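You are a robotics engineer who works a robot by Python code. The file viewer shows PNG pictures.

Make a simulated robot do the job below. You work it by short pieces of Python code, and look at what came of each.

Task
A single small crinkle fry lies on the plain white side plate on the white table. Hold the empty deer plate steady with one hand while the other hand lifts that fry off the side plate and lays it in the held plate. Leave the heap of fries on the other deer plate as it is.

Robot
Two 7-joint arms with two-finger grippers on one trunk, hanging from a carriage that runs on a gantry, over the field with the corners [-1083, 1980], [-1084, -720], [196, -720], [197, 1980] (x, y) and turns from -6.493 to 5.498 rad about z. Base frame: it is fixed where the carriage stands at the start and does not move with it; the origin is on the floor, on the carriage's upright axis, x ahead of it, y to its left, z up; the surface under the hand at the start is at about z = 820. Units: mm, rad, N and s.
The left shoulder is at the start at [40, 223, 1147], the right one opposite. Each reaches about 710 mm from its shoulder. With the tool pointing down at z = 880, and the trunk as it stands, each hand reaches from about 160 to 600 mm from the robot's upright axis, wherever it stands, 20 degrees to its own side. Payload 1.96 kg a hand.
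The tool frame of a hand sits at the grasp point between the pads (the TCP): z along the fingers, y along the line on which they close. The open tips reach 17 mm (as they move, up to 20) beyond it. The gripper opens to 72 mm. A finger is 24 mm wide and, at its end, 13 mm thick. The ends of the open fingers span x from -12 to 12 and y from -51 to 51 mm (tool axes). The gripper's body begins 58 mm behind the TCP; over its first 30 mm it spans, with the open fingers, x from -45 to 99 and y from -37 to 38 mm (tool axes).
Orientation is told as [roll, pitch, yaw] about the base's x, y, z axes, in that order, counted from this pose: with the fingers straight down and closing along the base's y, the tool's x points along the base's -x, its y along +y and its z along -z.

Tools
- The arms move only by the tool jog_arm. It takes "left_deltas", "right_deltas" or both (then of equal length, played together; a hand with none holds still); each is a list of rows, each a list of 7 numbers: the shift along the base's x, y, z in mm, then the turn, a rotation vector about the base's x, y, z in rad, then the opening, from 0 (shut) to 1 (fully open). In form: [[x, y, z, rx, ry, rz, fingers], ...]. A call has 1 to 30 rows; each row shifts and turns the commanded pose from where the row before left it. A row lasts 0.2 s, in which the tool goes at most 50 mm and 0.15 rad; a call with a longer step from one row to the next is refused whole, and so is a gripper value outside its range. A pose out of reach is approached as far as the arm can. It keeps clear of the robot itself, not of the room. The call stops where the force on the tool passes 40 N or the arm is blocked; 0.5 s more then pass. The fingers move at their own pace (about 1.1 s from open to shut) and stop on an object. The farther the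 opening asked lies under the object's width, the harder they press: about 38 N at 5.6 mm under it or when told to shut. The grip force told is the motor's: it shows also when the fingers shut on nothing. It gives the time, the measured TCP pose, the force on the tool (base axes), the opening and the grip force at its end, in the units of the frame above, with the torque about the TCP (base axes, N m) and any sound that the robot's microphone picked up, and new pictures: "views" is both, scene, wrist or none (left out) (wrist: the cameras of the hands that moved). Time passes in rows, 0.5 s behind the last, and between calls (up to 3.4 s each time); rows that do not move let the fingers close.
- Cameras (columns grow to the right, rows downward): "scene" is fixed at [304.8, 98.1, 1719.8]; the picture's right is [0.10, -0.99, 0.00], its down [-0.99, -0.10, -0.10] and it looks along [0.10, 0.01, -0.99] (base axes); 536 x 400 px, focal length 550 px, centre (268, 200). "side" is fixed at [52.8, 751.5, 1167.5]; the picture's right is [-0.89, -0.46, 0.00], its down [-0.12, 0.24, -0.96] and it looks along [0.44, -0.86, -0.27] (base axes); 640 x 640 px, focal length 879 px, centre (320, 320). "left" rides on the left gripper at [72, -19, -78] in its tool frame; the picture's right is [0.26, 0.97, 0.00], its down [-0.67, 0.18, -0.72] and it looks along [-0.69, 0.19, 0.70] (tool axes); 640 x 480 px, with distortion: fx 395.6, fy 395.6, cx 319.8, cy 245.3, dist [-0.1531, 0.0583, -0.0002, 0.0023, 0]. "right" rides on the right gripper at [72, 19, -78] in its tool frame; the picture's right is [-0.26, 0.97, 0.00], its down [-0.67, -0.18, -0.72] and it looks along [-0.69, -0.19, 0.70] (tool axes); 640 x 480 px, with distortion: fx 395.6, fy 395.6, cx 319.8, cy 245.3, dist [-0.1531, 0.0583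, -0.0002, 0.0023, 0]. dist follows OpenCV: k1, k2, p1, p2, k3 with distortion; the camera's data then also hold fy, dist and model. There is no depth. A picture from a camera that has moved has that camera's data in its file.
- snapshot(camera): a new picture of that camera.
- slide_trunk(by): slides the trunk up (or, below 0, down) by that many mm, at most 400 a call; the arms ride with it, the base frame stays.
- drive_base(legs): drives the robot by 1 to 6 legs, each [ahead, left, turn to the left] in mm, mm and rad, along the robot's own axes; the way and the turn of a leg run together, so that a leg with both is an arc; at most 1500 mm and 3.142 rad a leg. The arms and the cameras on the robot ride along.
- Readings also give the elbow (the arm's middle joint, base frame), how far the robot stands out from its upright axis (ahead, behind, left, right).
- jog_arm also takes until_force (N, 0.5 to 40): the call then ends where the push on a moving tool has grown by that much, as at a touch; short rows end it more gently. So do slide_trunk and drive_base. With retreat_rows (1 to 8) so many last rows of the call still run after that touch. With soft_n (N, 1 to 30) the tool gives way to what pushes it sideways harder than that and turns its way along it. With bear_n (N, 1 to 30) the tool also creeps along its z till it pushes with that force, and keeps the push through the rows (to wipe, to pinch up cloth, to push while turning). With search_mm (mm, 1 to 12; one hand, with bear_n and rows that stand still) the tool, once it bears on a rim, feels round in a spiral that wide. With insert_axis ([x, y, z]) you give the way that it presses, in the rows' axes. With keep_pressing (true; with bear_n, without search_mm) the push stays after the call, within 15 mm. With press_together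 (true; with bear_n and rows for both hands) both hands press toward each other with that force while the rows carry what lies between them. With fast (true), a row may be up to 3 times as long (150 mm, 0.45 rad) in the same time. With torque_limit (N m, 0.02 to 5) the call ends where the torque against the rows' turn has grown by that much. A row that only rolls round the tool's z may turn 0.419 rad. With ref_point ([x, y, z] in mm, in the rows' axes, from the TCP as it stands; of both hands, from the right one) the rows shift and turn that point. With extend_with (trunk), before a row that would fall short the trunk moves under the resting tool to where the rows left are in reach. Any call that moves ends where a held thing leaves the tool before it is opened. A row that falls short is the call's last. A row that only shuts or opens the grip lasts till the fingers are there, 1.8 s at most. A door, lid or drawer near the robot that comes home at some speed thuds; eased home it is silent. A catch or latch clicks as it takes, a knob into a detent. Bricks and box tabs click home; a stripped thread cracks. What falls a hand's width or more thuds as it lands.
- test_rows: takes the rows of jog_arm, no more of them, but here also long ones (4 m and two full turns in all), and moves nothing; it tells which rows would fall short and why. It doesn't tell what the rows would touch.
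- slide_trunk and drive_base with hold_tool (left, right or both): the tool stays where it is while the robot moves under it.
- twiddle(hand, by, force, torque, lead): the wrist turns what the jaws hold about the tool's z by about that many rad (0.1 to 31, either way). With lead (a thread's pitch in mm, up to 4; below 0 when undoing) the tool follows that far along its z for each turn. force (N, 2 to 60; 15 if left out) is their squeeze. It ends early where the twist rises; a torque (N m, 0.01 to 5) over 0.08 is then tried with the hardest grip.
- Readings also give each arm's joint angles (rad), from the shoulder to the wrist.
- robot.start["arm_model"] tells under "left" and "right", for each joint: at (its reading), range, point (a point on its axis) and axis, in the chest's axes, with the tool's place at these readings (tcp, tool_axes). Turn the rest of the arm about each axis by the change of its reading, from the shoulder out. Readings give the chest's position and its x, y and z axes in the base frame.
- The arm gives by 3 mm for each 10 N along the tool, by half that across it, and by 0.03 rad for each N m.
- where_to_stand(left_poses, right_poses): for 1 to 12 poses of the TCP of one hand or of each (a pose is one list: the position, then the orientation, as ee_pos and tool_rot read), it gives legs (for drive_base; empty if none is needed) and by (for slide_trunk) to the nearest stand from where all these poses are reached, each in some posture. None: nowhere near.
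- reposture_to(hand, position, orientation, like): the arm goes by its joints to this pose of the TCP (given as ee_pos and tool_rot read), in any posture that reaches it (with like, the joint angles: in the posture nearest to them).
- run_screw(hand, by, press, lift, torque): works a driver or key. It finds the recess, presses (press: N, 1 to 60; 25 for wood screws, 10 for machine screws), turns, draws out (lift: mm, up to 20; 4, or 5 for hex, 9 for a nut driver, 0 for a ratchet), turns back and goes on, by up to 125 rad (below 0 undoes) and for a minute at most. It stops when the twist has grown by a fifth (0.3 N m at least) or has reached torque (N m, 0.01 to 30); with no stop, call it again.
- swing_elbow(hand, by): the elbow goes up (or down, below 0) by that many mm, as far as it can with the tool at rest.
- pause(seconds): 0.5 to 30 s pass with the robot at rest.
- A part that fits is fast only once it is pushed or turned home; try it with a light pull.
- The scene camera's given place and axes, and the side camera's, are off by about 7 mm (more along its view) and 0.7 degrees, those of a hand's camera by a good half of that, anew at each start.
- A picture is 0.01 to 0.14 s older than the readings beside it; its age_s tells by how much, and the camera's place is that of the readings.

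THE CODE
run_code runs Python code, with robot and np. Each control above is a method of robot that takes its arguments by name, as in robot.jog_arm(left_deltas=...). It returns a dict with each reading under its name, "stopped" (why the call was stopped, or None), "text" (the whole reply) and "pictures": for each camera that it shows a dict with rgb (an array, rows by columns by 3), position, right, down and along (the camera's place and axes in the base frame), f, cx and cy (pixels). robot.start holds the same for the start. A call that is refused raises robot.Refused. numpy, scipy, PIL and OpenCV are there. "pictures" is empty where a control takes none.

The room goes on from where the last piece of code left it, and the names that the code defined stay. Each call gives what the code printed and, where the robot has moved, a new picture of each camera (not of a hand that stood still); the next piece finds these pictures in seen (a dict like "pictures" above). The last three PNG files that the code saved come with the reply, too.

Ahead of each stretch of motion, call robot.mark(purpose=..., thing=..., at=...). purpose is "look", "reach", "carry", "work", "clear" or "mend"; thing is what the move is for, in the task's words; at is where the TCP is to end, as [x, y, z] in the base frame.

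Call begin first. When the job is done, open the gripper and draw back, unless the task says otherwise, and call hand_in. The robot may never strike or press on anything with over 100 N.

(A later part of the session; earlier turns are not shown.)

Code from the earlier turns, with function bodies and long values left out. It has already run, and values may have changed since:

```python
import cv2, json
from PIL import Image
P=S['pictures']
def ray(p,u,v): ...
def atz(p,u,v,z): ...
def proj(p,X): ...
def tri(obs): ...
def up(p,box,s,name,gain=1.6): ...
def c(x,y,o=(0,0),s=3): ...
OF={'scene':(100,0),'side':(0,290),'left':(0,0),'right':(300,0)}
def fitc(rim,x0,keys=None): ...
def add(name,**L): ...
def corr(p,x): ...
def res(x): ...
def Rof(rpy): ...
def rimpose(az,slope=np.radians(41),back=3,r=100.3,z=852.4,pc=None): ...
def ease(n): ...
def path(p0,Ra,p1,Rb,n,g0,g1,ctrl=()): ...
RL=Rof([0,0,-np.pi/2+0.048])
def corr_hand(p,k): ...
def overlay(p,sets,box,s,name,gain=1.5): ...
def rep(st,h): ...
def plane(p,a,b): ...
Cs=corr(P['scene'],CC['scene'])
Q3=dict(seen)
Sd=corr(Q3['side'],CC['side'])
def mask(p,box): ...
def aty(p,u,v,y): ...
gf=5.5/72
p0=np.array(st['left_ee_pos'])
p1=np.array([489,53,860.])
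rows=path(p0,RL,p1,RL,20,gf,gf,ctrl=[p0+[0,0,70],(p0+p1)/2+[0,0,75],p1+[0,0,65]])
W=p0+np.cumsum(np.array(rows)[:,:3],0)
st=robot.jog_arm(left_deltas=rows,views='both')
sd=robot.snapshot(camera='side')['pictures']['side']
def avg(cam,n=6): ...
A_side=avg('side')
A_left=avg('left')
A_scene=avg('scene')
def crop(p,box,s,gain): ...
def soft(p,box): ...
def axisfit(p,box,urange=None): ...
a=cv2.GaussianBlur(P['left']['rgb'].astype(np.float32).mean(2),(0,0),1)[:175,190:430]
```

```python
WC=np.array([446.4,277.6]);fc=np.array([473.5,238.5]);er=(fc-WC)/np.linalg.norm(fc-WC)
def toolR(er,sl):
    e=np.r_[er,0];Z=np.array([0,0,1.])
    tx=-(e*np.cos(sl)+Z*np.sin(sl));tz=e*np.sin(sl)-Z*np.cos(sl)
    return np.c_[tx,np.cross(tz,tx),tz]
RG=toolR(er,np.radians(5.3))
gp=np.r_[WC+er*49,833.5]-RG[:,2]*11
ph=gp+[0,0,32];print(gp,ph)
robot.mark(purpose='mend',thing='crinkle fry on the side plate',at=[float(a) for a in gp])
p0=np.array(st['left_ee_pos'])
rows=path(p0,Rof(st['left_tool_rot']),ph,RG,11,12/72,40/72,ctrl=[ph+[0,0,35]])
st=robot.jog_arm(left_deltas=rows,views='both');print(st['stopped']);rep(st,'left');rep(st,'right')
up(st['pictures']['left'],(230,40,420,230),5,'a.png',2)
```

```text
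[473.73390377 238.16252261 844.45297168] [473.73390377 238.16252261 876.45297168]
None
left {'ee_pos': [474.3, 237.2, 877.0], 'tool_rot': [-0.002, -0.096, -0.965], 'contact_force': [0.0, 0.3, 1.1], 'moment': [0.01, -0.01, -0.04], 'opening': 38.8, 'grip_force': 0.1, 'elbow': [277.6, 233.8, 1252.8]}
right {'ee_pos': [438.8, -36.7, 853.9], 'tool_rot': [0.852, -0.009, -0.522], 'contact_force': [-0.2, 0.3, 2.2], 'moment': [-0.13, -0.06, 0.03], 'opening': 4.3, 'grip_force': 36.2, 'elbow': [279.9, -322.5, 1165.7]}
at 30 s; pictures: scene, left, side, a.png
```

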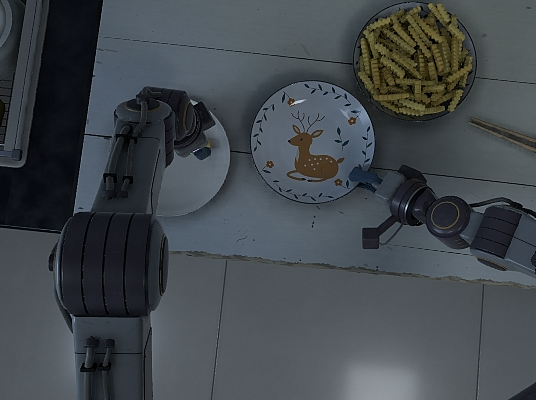

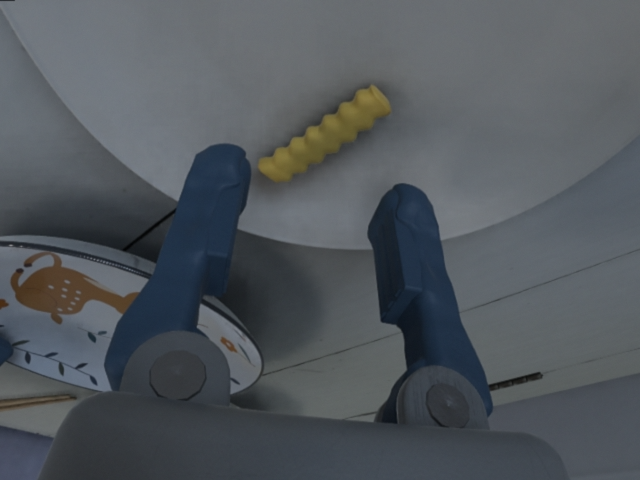

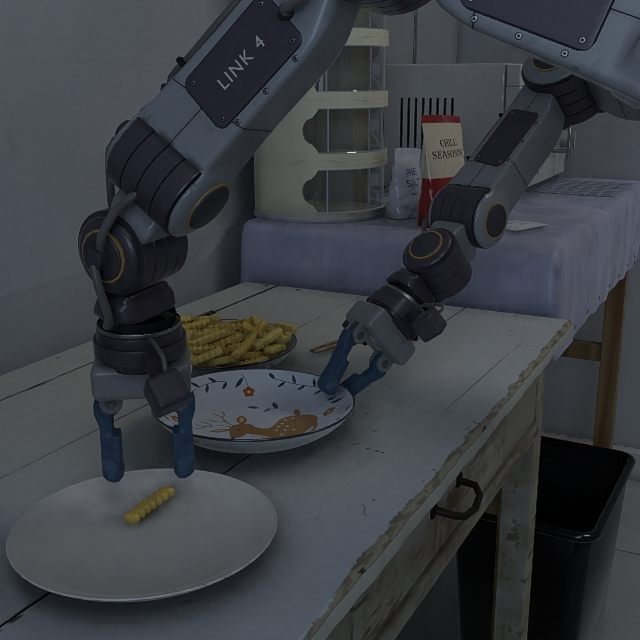

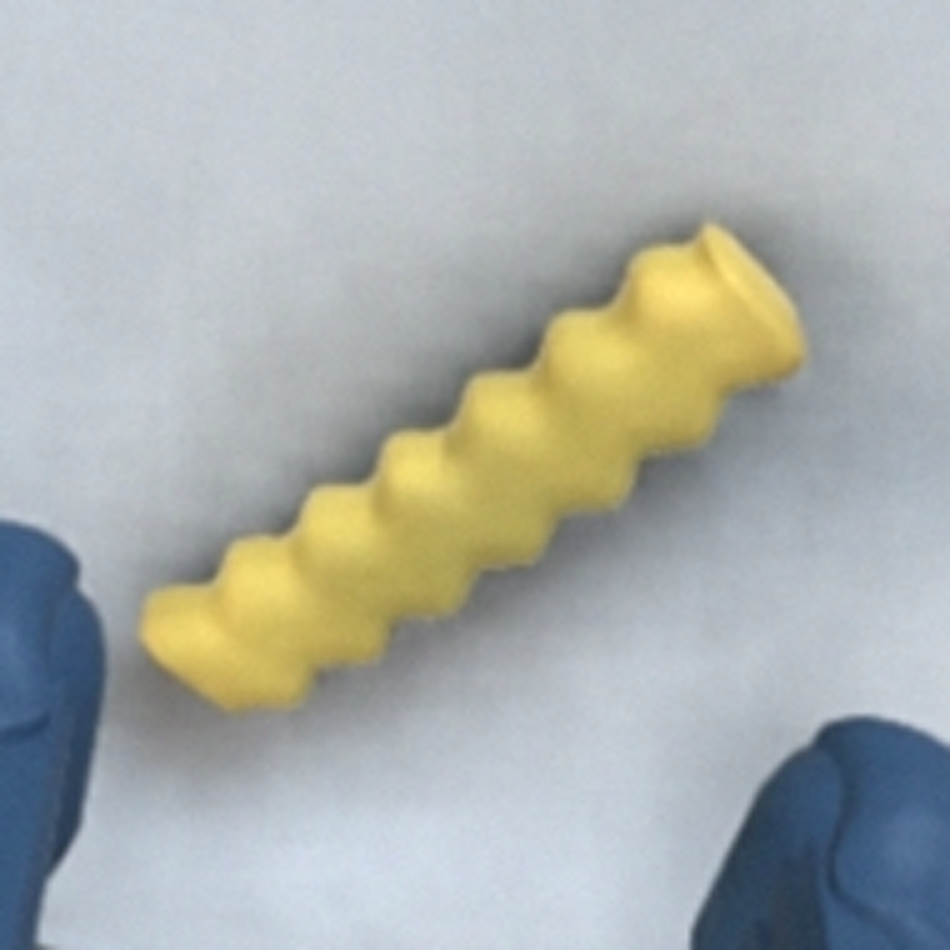

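```python
Q6=dict(seen);L=corr_hand(Q6['left'],'left');tp=np.array(st['left_ee_pos']);Rl=Rof(st['left_tool_rot'])
a=tri([(L,*c(755,290,(230,40),5)),(Sd,*c(145,437,(115,475),10))]);print(a)
b=tri([(L,*c(185,680,(230,40),5)),(Sd,*c(545,118,(115,475),10))]);print(b)
a2=tri([(L,*c(742,305,(230,40),5)),(Sd,*c(148,398,(115,475),10))]);print(a2)
m=mask(L,(250,70,400,190));v,u=np.nonzero(m);W=np.array([atz(L,a_,b_,831.5) for a_,b_ in zip(u,v)])
m0=W.mean(0);_,_,Vt=np.linalg.svd(W-m0,full_matrices=False);t=(W-m0)@Vt.T;cen=m0+Vt[0]*(t[:,0].min()+t[:,0].max())/2
print(cen,Vt[0],np.ptp(t,axis=0),Rl.T@(cen-(tp-[0,0,32])))
```

```text
(array([473.9, 262.9, 830.7]), [0.1, 0.1])
(array([470.1, 215.5, 838.3]), [0.1, 0.1])
(array([473. , 262.8, 834.2]), [0.5, 0.5])
[473.8135493  237.08797184 831.5       ] [-6.91771621e-04 -9.99999761e-01 -0.00000000e+00] [53.6949024  14.46787245  0.        ] [ 1.4780595  -0.43683585 13.42101707]
at 30 s; pictures: none, as the robot has not moved
```

```python
rows=path(tp,RG,[473.2,238.2,847.8],RG,7,39/72,39/72)
st=robot.jog_arm(left_deltas=rows,until_force=2.5);print(st['stopped']);rep(st,'left')
if st['left_ee_pos'][2]<849.5:
    st=robot.jog_arm(left_deltas=[[0,0,-.3,0,0,0,o/72] for o in(33,27,21,16)],views='both');print(st['stopped']);rep(st,'left')
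sd=robot.snapshot(camera='side')['pictures']['side']
up(sd,(85,440,215,560),8,'b.png',2)
up(robot.snapshot(camera='left')['pictures']['left'],(230,90,420,280),5,'a.png',2)
```

```text
None
left {'ee_pos': [472.6, 238.7, 844.5], 'tool_rot': [-0.002, -0.096, -0.965], 'contact_force': [-0.2, 0.3, 0.9], 'moment': [0.02, 0.01, 0.02], 'opening': 38.8, 'grip_force': 0.0, 'elbow': [286.9, 234.0, 1228.5]}
None
left {'ee_pos': [472.6, 239.7, 845.3], 'tool_rot': [-0.002, -0.096, -0.965], 'contact_force': [-0.9, -0.2, 0.3], 'moment': [-0.02, 0.02, 0.02], 'opening': 15.6, 'grip_force': 0.0, 'elbow': [288.1, 233.1, 1228.7]}
at 34 s; pictures: scene, left, side, b.png, a.png
```

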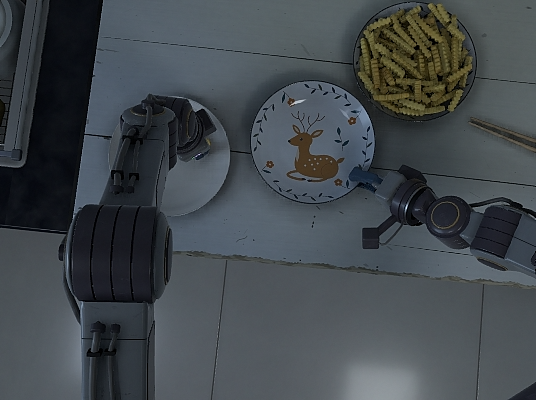

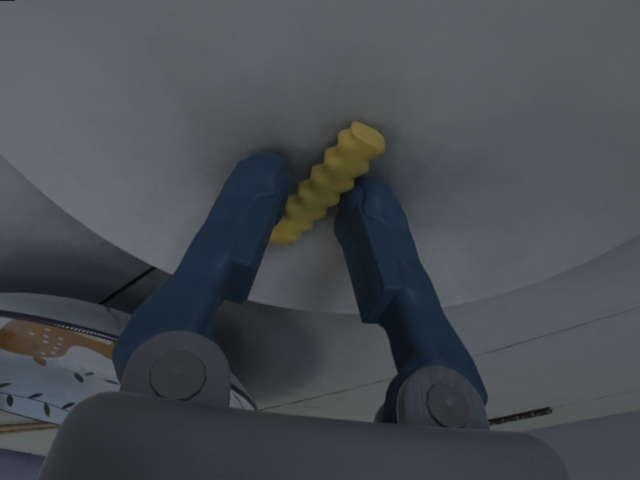

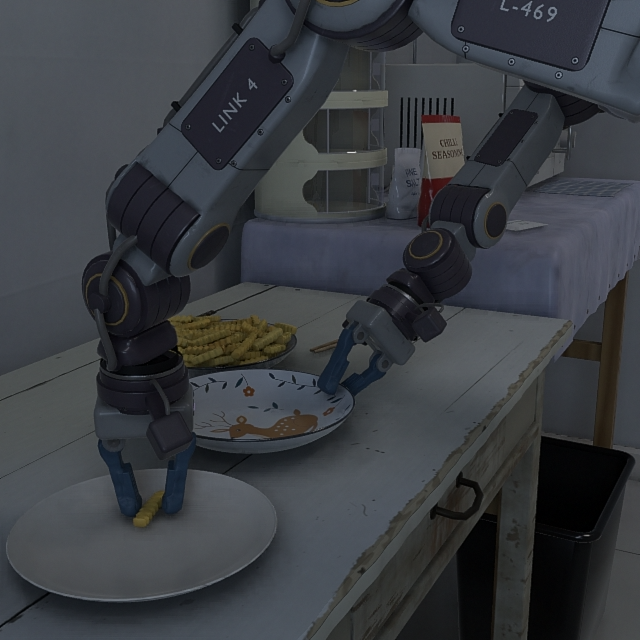

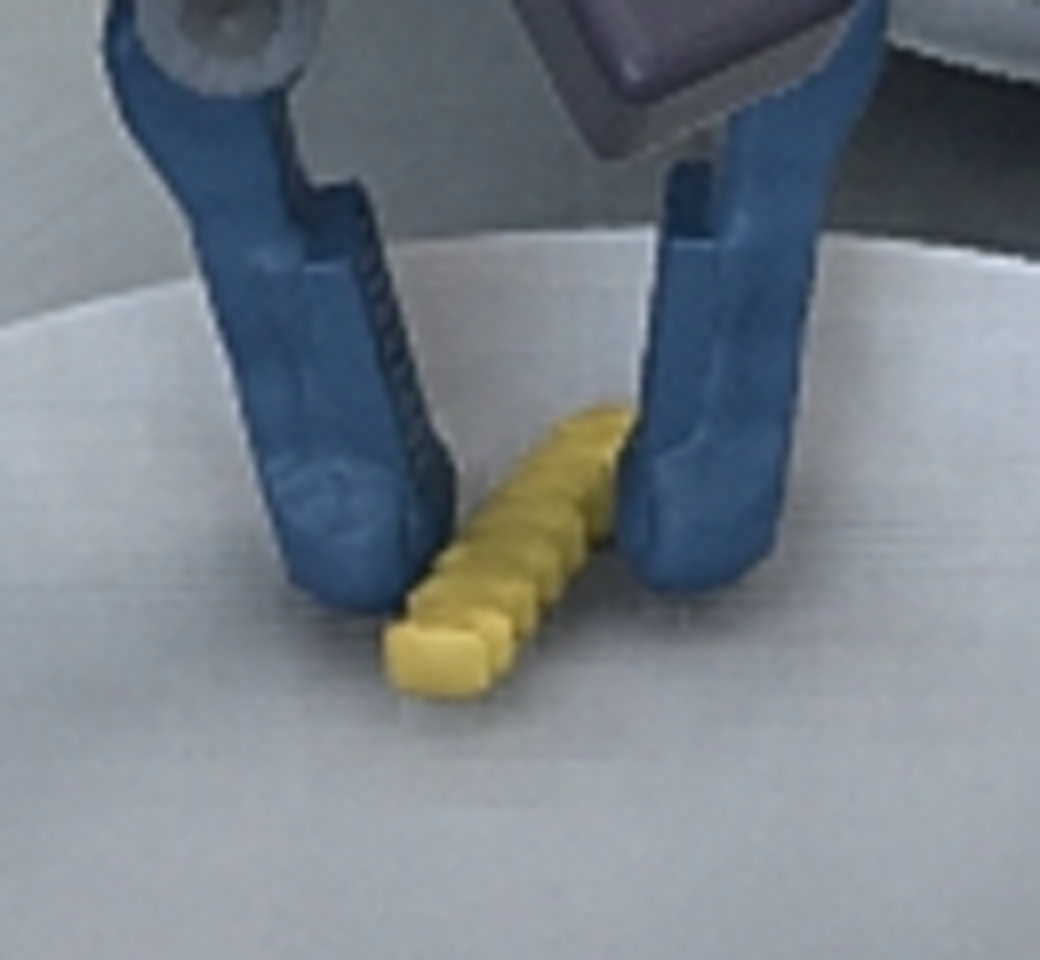

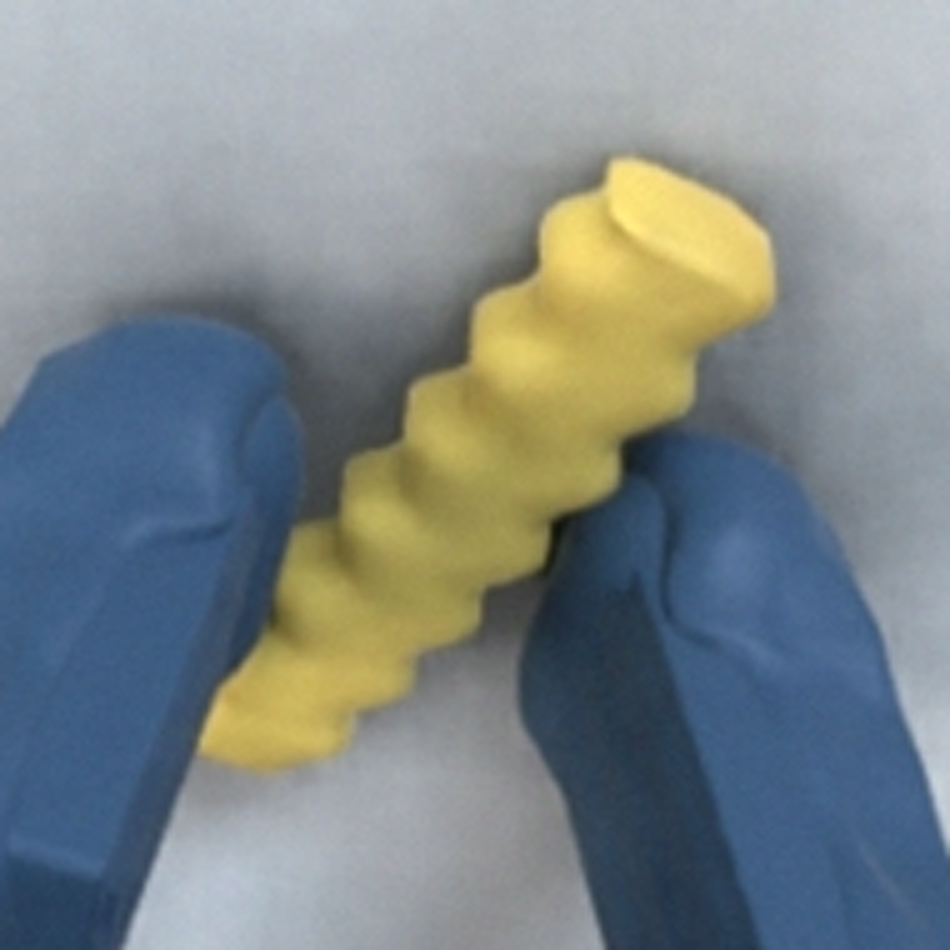

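```python
gf=9.6/72
st=robot.jog_arm(left_deltas=[[0,0,0,0,0,0,16/72]]*3+[[0,0,0,0,0,0,12.8/72],[0,0,0,0,0,0,gf]],bear_n=4,views='both');print(st['stopped'],st['time']);rep(st,'left')
sd=robot.snapshot(camera='side')['pictures']['side']
up(sd,(85,440,215,560),8,'b.png',2)
up(st['pictures']['left'],(230,90,420,280),5,'a.png',2)
```

```text
stopped in row 5 (left hand): the held thing left the tool; the commanded pose is now the measured one 35.9
left {'ee_pos': [473.9, 239.9, 846.3], 'tool_rot': [0.002, -0.092, -0.966], 'contact_force': [0.6, 0.4, -0.5], 'mean force': [-0.1, 0.32, 3.28], 'moment': [-0.02, -0.03, -0.02], 'opening': 10.0, 'grip_force': 2.5, 'elbow': [288.6, 232.0, 1227.3]}
at 36 s; pictures: scene, left, side, b.png, a.png
```

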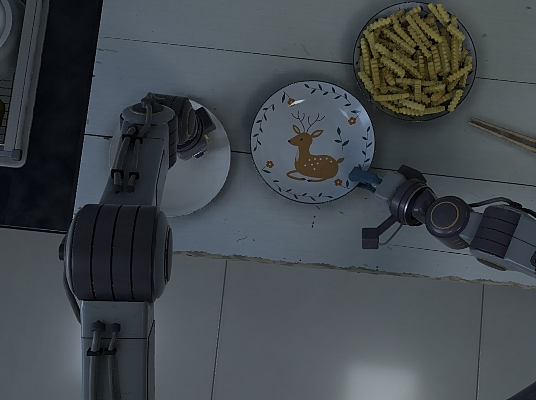

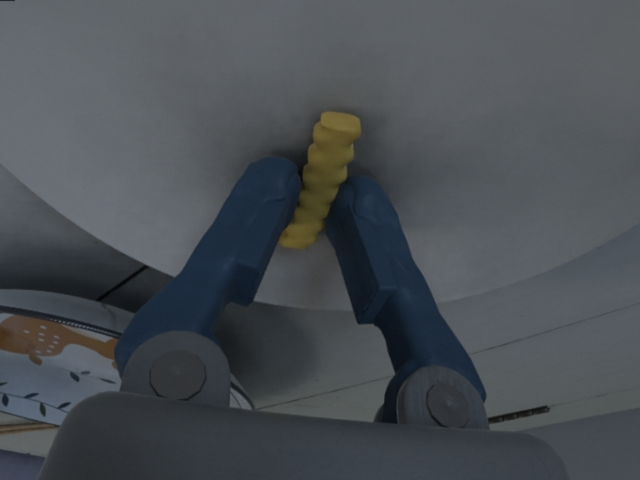

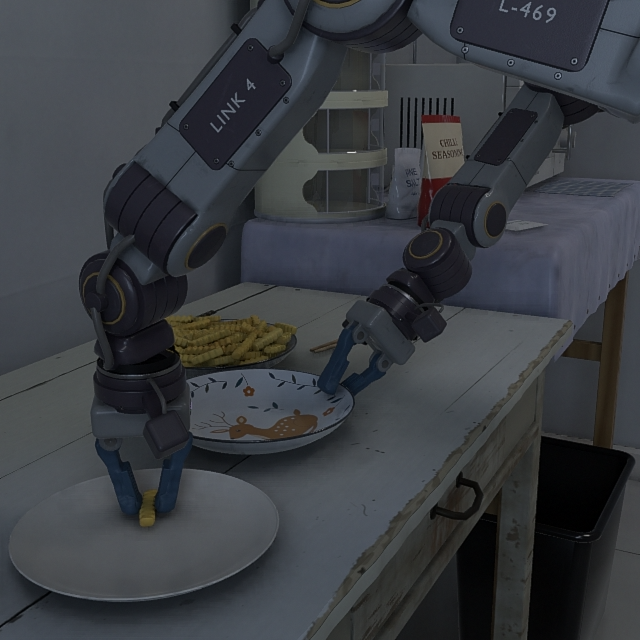

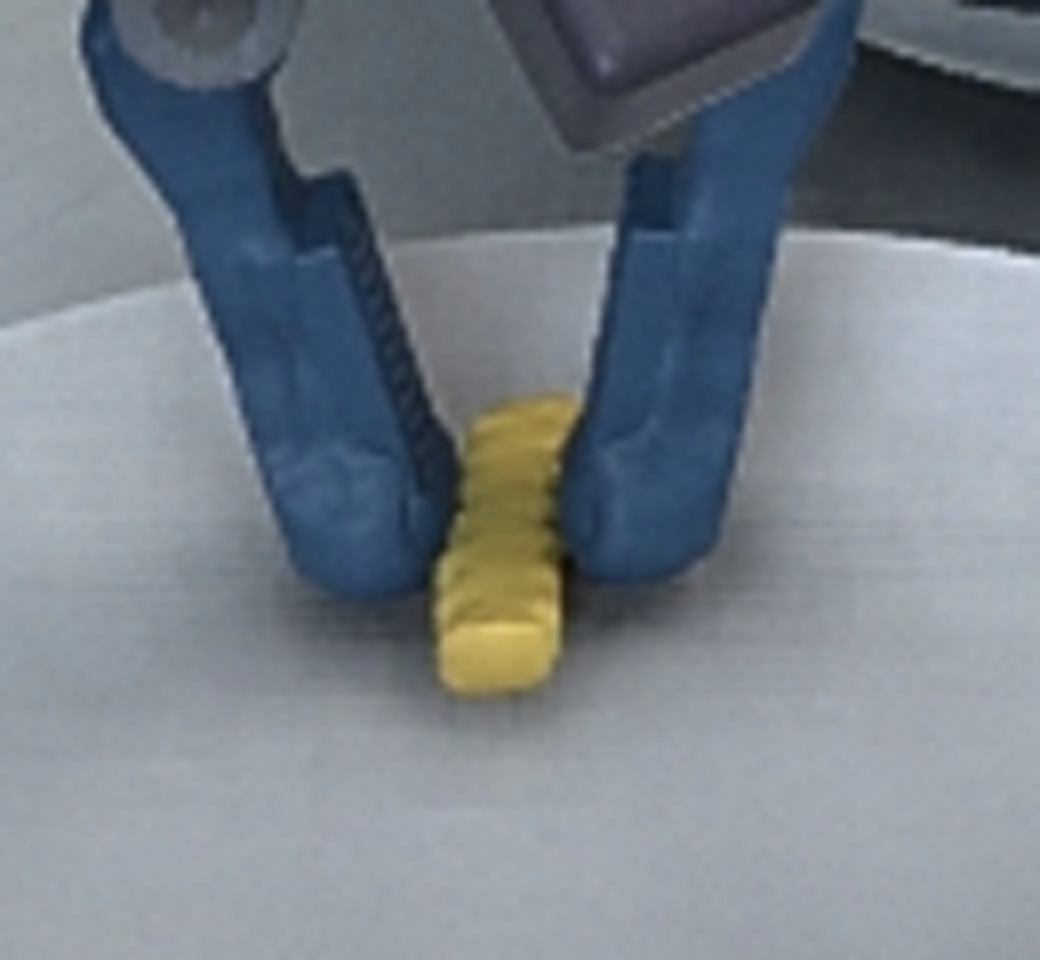

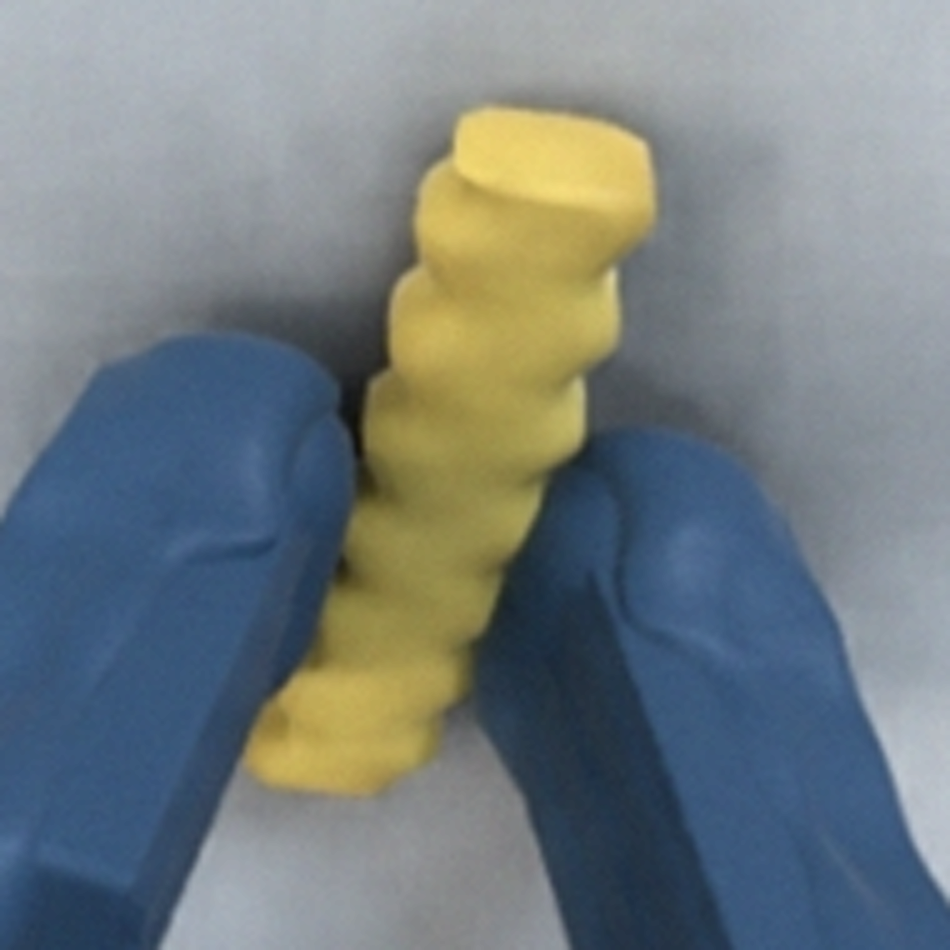

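```python
print(st['text'])
Q7=dict(seen);L=corr_hand(Q7['left'],'left');tp=np.array(st['left_ee_pos']);Rl=Rof(st['left_tool_rot'])
for n,a,b in[('near c',(553,157),(497,657)),('near top',(550,196),(497,624)),('far top',(315,790),(530,399))]:
    Y,e=tri([(L,*c(*a,(230,90),5)),(Sd,*c(*b,(85,440),8))]);print(n,Y,e,(Rl.T@(Y-tp)).round(1))
r=robot.snapshot(camera='right')['pictures']['right'];up(r,(200,0,600,330),3,'a.png',1.5)
```

```text
time: 35.9
left_ee_pos: [473.9, 239.9, 846.3]
left_tool_rot: [0.002, -0.092, -0.966]
left_contact_force: [0.6, 0.4, -0.5]
left_mean force: [-0.1, 0.32, 3.28]
left_moment: [-0.02, -0.03, -0.02]
left_opening: 10.0
left_grip_force: 2.5
left_joint angles: [1.986, 0.031, -0.115, 1.388, -0.202, -0.543, -0.93]
left_elbow: [288.6, 232.0, 1227.3]
right_ee_pos: [437.5, -34.6, 855.2]
right_tool_rot: [0.847, -0.011, -0.521]
right_contact_force: [2.8, 1.6, -0.4]
right_mean force: [-0.81, 0.0, 1.35]
right_moment: [-0.1, -0.05, -0.01]
right_opening: 4.3
right_grip_force: 36.1
right_joint angles: [1.724, 0.45, 0.7, 1.754, -0.077, 0.15, 0.124]
right_elbow: [283.8, -319.8, 1160.9]
left joints allow a turn about the tool's z of: [2.793, -4.887]
trunk travel left (down, up): [-470.0, 370.0]
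robot x, y, heading: [0.7, 1.0, 0.001]
stands out: [515.0, 94.0, 318.0, 391.0]
chest position: [0.8, 1.2, 1147.6]
chest axes: [[1.0, 0.0, 0.0003], [0.0, 1.0, 0.0002], [-0.0003, -0.0002, 1.0]]
stopped in row 5 (left hand): the held thing left the tool; the commanded pose is now the measured one
near c [459.1 259.  829.4] [0.6, 0.6] [25.6 -1.3 14.6]
near top [459.  258.8 832.9] [0.6, 0.6] [25.1 -1.5 11.1]
far top [487.7 216.1 831.5] [1.0, 1.0] [-25.9  -2.2  17.3]
at 37 s; pictures: a.png
```

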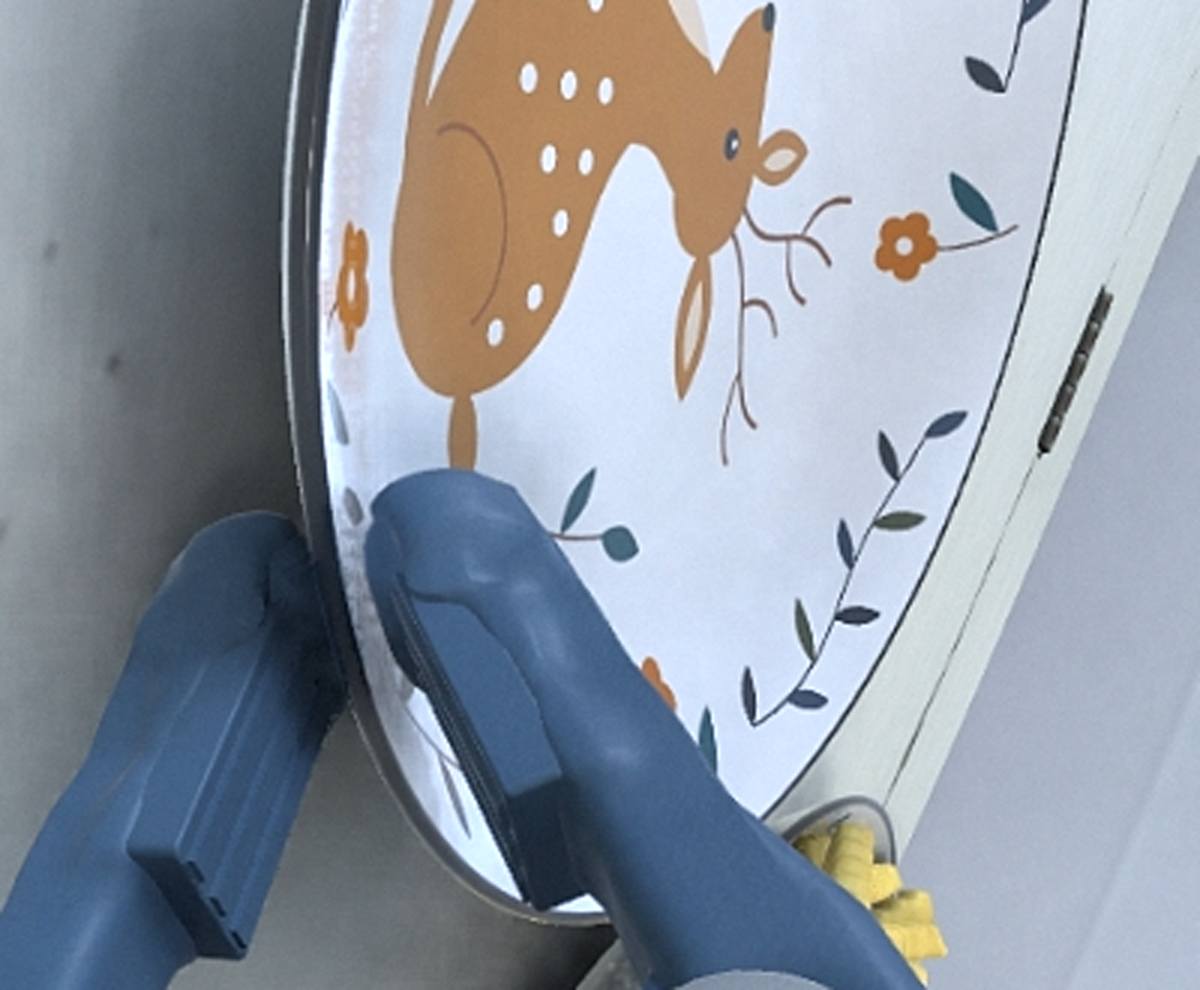

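```python
LT=dict(L)
for a in('right','down','along'): LT[a]=Rl.T@L[a]
LT['position']=Rl.T@(L['position']-tp);print(LT['position'])
cc=lambda q:c(*q,(230,90),5)
n1=atz(LT,*cc((545,203)),13.6);f1=atz(LT,*cc((345,830)),13.6);print('first',n1.round(1),f1.round(1),np.linalg.norm(n1-f1))
n2=atz(LT,*cc((540,240)),9);f2=atz(LT,*cc((330,884)),9);print('second',n2.round(1),f2.round(1),np.linalg.norm(n2-f2))
for nm,a,b in[('before',(680,268),(265,770)),('now',(550,196),(315,790))]:
    for zn in(9,10,11,12):
        n=atz(LT,*cc(a),zn);zs=np.arange(0,25,.1);F=np.array([atz(LT,*cc(b),z) for z in zs]);i=np.argmin(abs(np.linalg.norm(F-n,axis=1)-np.linalg.norm(n1-f1)))
        print(nm,n.round(1),F[i].round(1))
# side camera
n0=atz(Sd,*c(330,853,(85,440),8),833.1);f0=atz(Sd,*c(635,620,(85,440),8),833.1);print(n0,f0,np.linalg.norm(n0-f0))
for nm,a,b,o,s_ in[('fallen',(148,398),(545,118),(115,475),10),('before',(438,627),(600,409),(85,440),8),('now',(497,624),(530,399),(85,440),8)]:
    n=atz(Sd,*c(*a,o,s_),833.1);zs=np.arange(825,845,.1);F=np.array([atz(Sd,*c(*b,o,s_),z) for z in zs]);i=np.argmin(abs(np.linalg.norm(F-n,axis=1)-np.linalg.norm(n0-f0)))
    print(nm,n.round(1),F[i].round(1))
A_side=avg('side');Image.fromarray(crop(A_side,(108,470,188,535),14,2.3)).save('a.png')
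```

```text
[ 71.2394702  -19.81204546 -78.71548313]
first [23.5 -1.8 13.6] [-25.3  -1.   13.6] 48.801584312319214
second [23.8 -2.3  9. ] [-25.9  -1.7   9. ] 49.706286479396084
before [24.2  4.9  9. ] [-22.6  -7.2  15.2]
before [23.7  5.2 10. ] [-23.1  -7.1  15.7]
before [23.1  5.5 11. ] [-23.7  -7.   16.3]
before [22.6  5.8 12. ] [-24.2  -7.   16.8]
now [26.3 -2.6  9. ] [-22.2  -3.8  13.8]
now [25.8 -2.4 10. ] [-22.8  -3.7  14.4]
now [25.3 -2.2 11. ] [-23.3  -3.6  14.9]
now [24.8 -2.  12. ] [-23.8  -3.5  15.4]
[446.03319573 301.01706032 833.1       ] [448.04547944 252.32825435 833.1       ] 48.73037155654175
fallen [474.9 261.2 833.1] [472.3 212.8 836.6]
before [464.3 262.3 833.1] [479.8 216.1 832.4]
now [459.5 259.2 833.1] [486.8 218.7 833.1]
at 37 s; pictures: a.png
```

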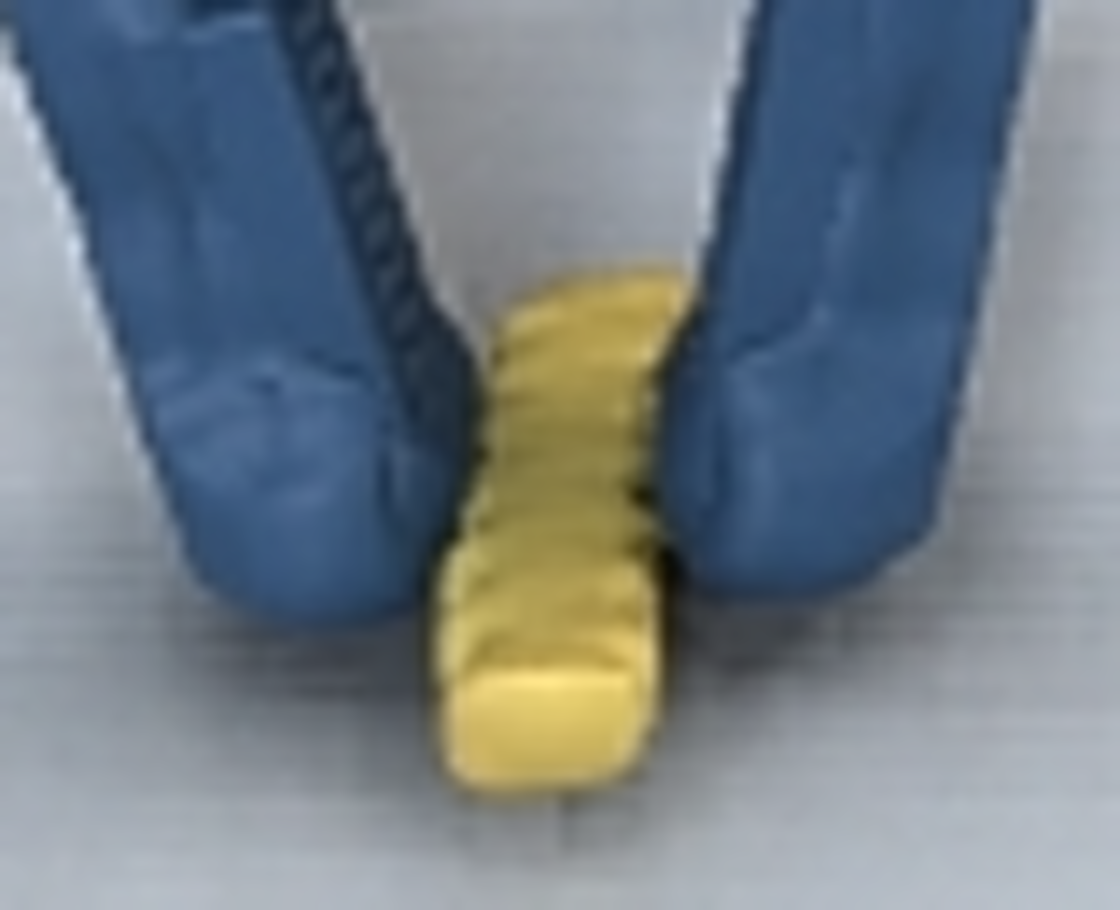

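```python
def look(st,box=(85,440,215,560)):
    global sd
    sd=robot.snapshot(camera='side')['pictures']['side']
    up(sd,box,8,'b.png',2)
    up(st['pictures']['left'],(230,90,420,280),5,'a.png',2)
st=robot.jog_arm(left_deltas=[[0,0,0,0,0,0,14.5/72],[0,0,-1.5,0,0,0,14.5/72]]+[[0,0,0,0,0,0,14.5/72]]*3,bear_n=5,views='both');print(st['stopped'],st['time']);rep(st,'left');rep(st,'right')
look(st)
```

```text
None 38.0
left {'ee_pos': [473.8, 239.9, 845.9], 'tool_rot': [0.004, -0.09, -0.966], 'contact_force': [0.2, 1.8, 5.0], 'mean force': [-1.11, 1.32, 7.17], 'moment': [0.02, 0.05, -0.01], 'opening': 14.8, 'grip_force': 0.1, 'elbow': [288.6, 232.0, 1227.3]}
right {'ee_pos': [437.2, -34.5, 855.3], 'tool_rot': [0.847, -0.011, -0.521], 'contact_force': [0.8, 0.1, 0.4], 'mean force': [1.02, -0.09, 0.99], 'moment': [-0.15, -0.06, -0.03], 'opening': 3.9, 'grip_force': 36.2, 'elbow': [283.8, -319.8, 1160.9]}
at 38 s; pictures: scene, left, side, b.png, a.png
```

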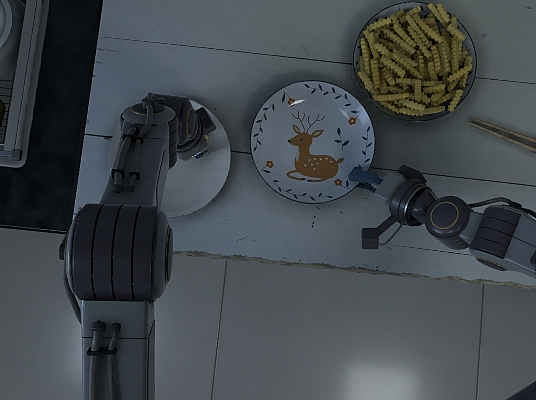

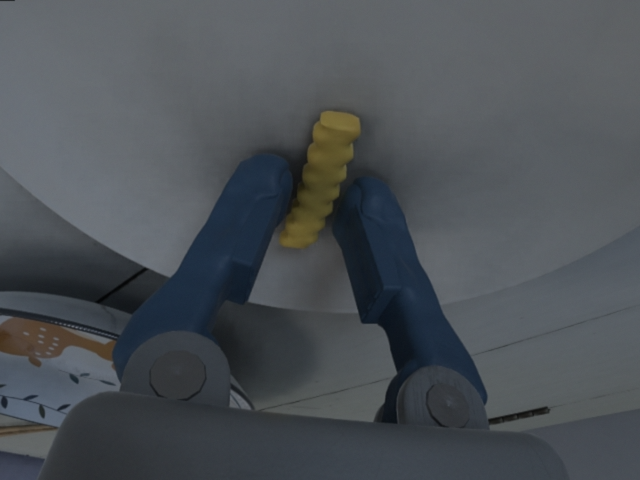

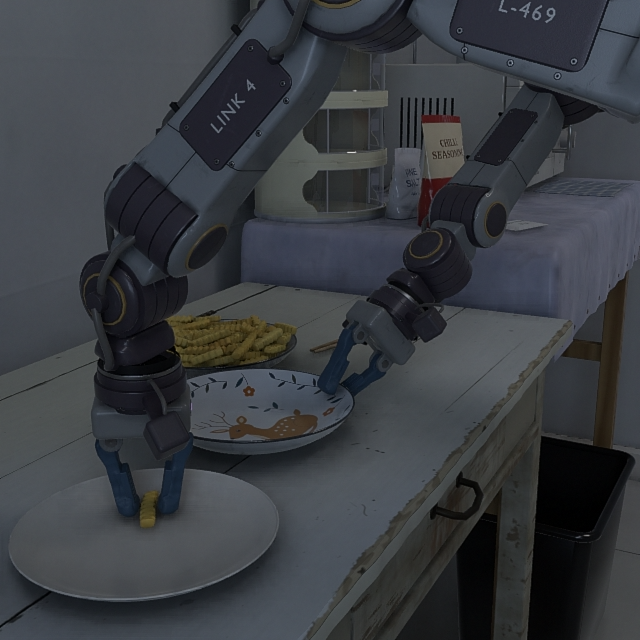

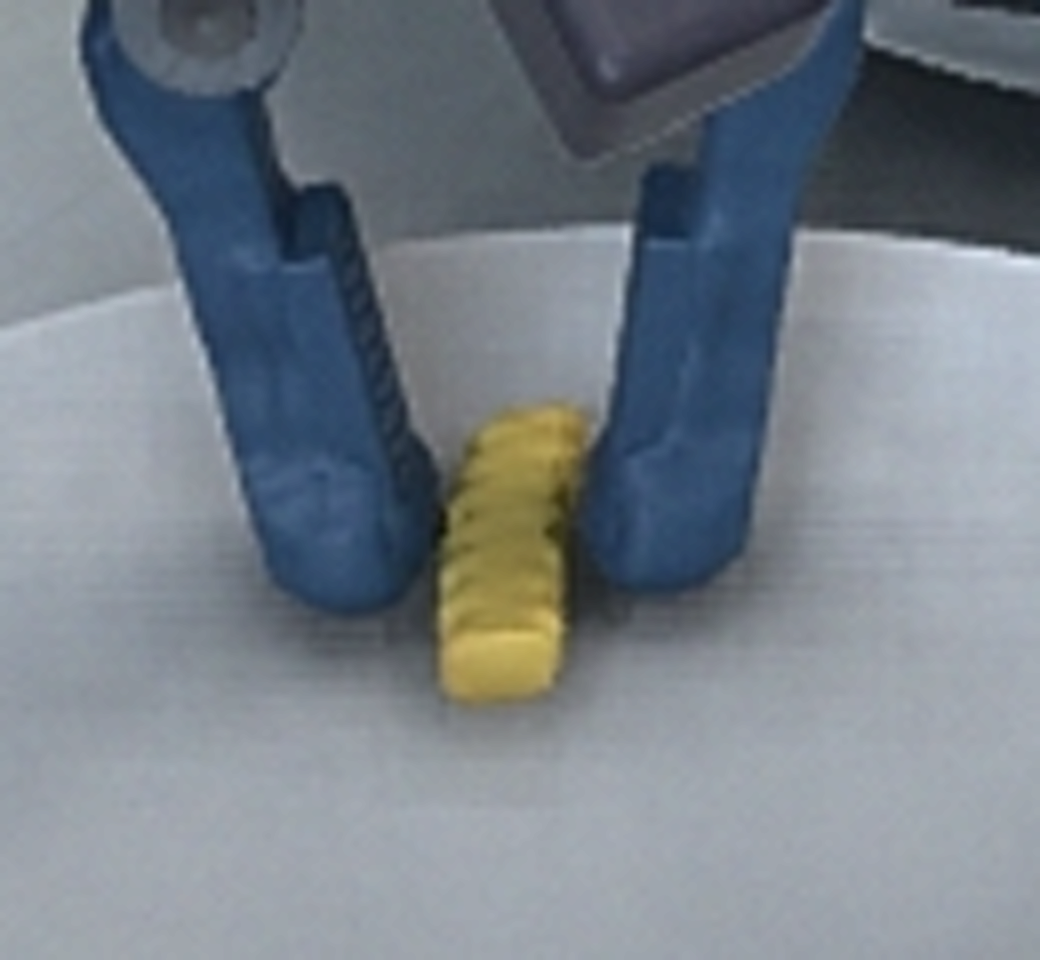

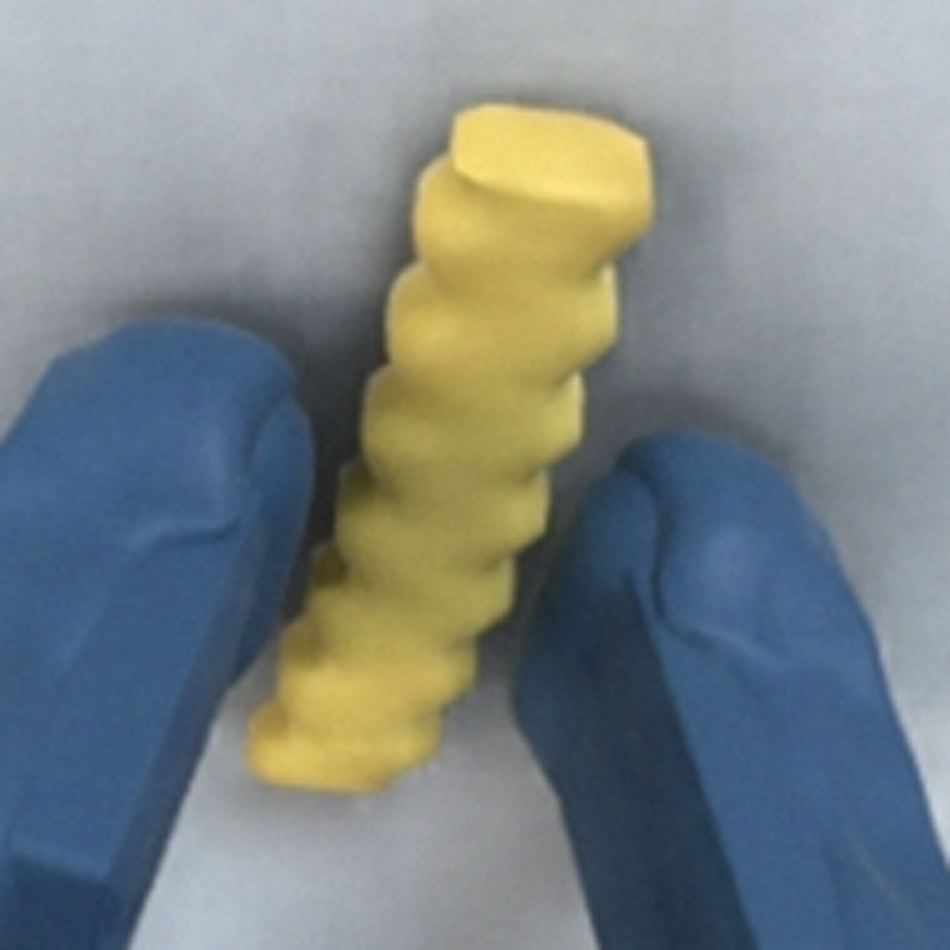

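```python
def frypos(p):
    w=soft(p,(300,100,375,160));w[w<.3]=0;v,u=np.mgrid[100:160,300:375]
    w2=soft(p,(270,232,325,262));w2[w2<.3]=0
    return np.round([160-np.clip(w[:,28:45]*1.4,0,1).sum(0).mean(),232+np.clip(w2[:,18:36]*1.4,0,1).sum(0).mean(),(w*u).sum()/w.sum()],2)
print('seated',frypos(seen['left']))
robot.mark(purpose='mend',thing='crinkle fry on the side plate',at=[473.8,239.9,850])
st=robot.jog_arm(left_deltas=[[0,0,0,0,0,0,gf]],views='wrist');print(st['stopped'],st['time'],frypos(st['pictures']['left']));rep(st,'left')
if st['left_grip_force']>1:
    st=robot.jog_arm(left_deltas=[[0,0,2.5,0,0,0,gf]]*2,views='wrist');print(st['stopped'],st['time'],frypos(st['pictures']['left']));rep(st,'left')
look(st)
```

```text
seated [110.88 248.53 333.63]
None 38.7 [110.46 249.03 334.22]
left {'ee_pos': [475.3, 239.8, 845.8], 'tool_rot': [0.002, -0.09, -0.966], 'contact_force': [-1.0, -0.4, 2.9], 'mean force': [-1.18, 0.14, 3.86], 'moment': [0.02, 0.1, 0.02], 'opening': 10.2, 'grip_force': 14.3, 'elbow': [290.6, 232.9, 1227.5]}
None 39.9 [103.92 240.9  333.35]
left {'ee_pos': [474.5, 240.1, 848.5], 'tool_rot': [0.002, -0.09, -0.966], 'contact_force': [-0.3, 1.1, 0.0], 'moment': [-0.02, 0.02, 0.01], 'opening': 10.2, 'grip_force': 0.0, 'elbow': [289.4, 234.2, 1233.3]}
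at 40 s; pictures: scene, left, side, b.png, a.png
```

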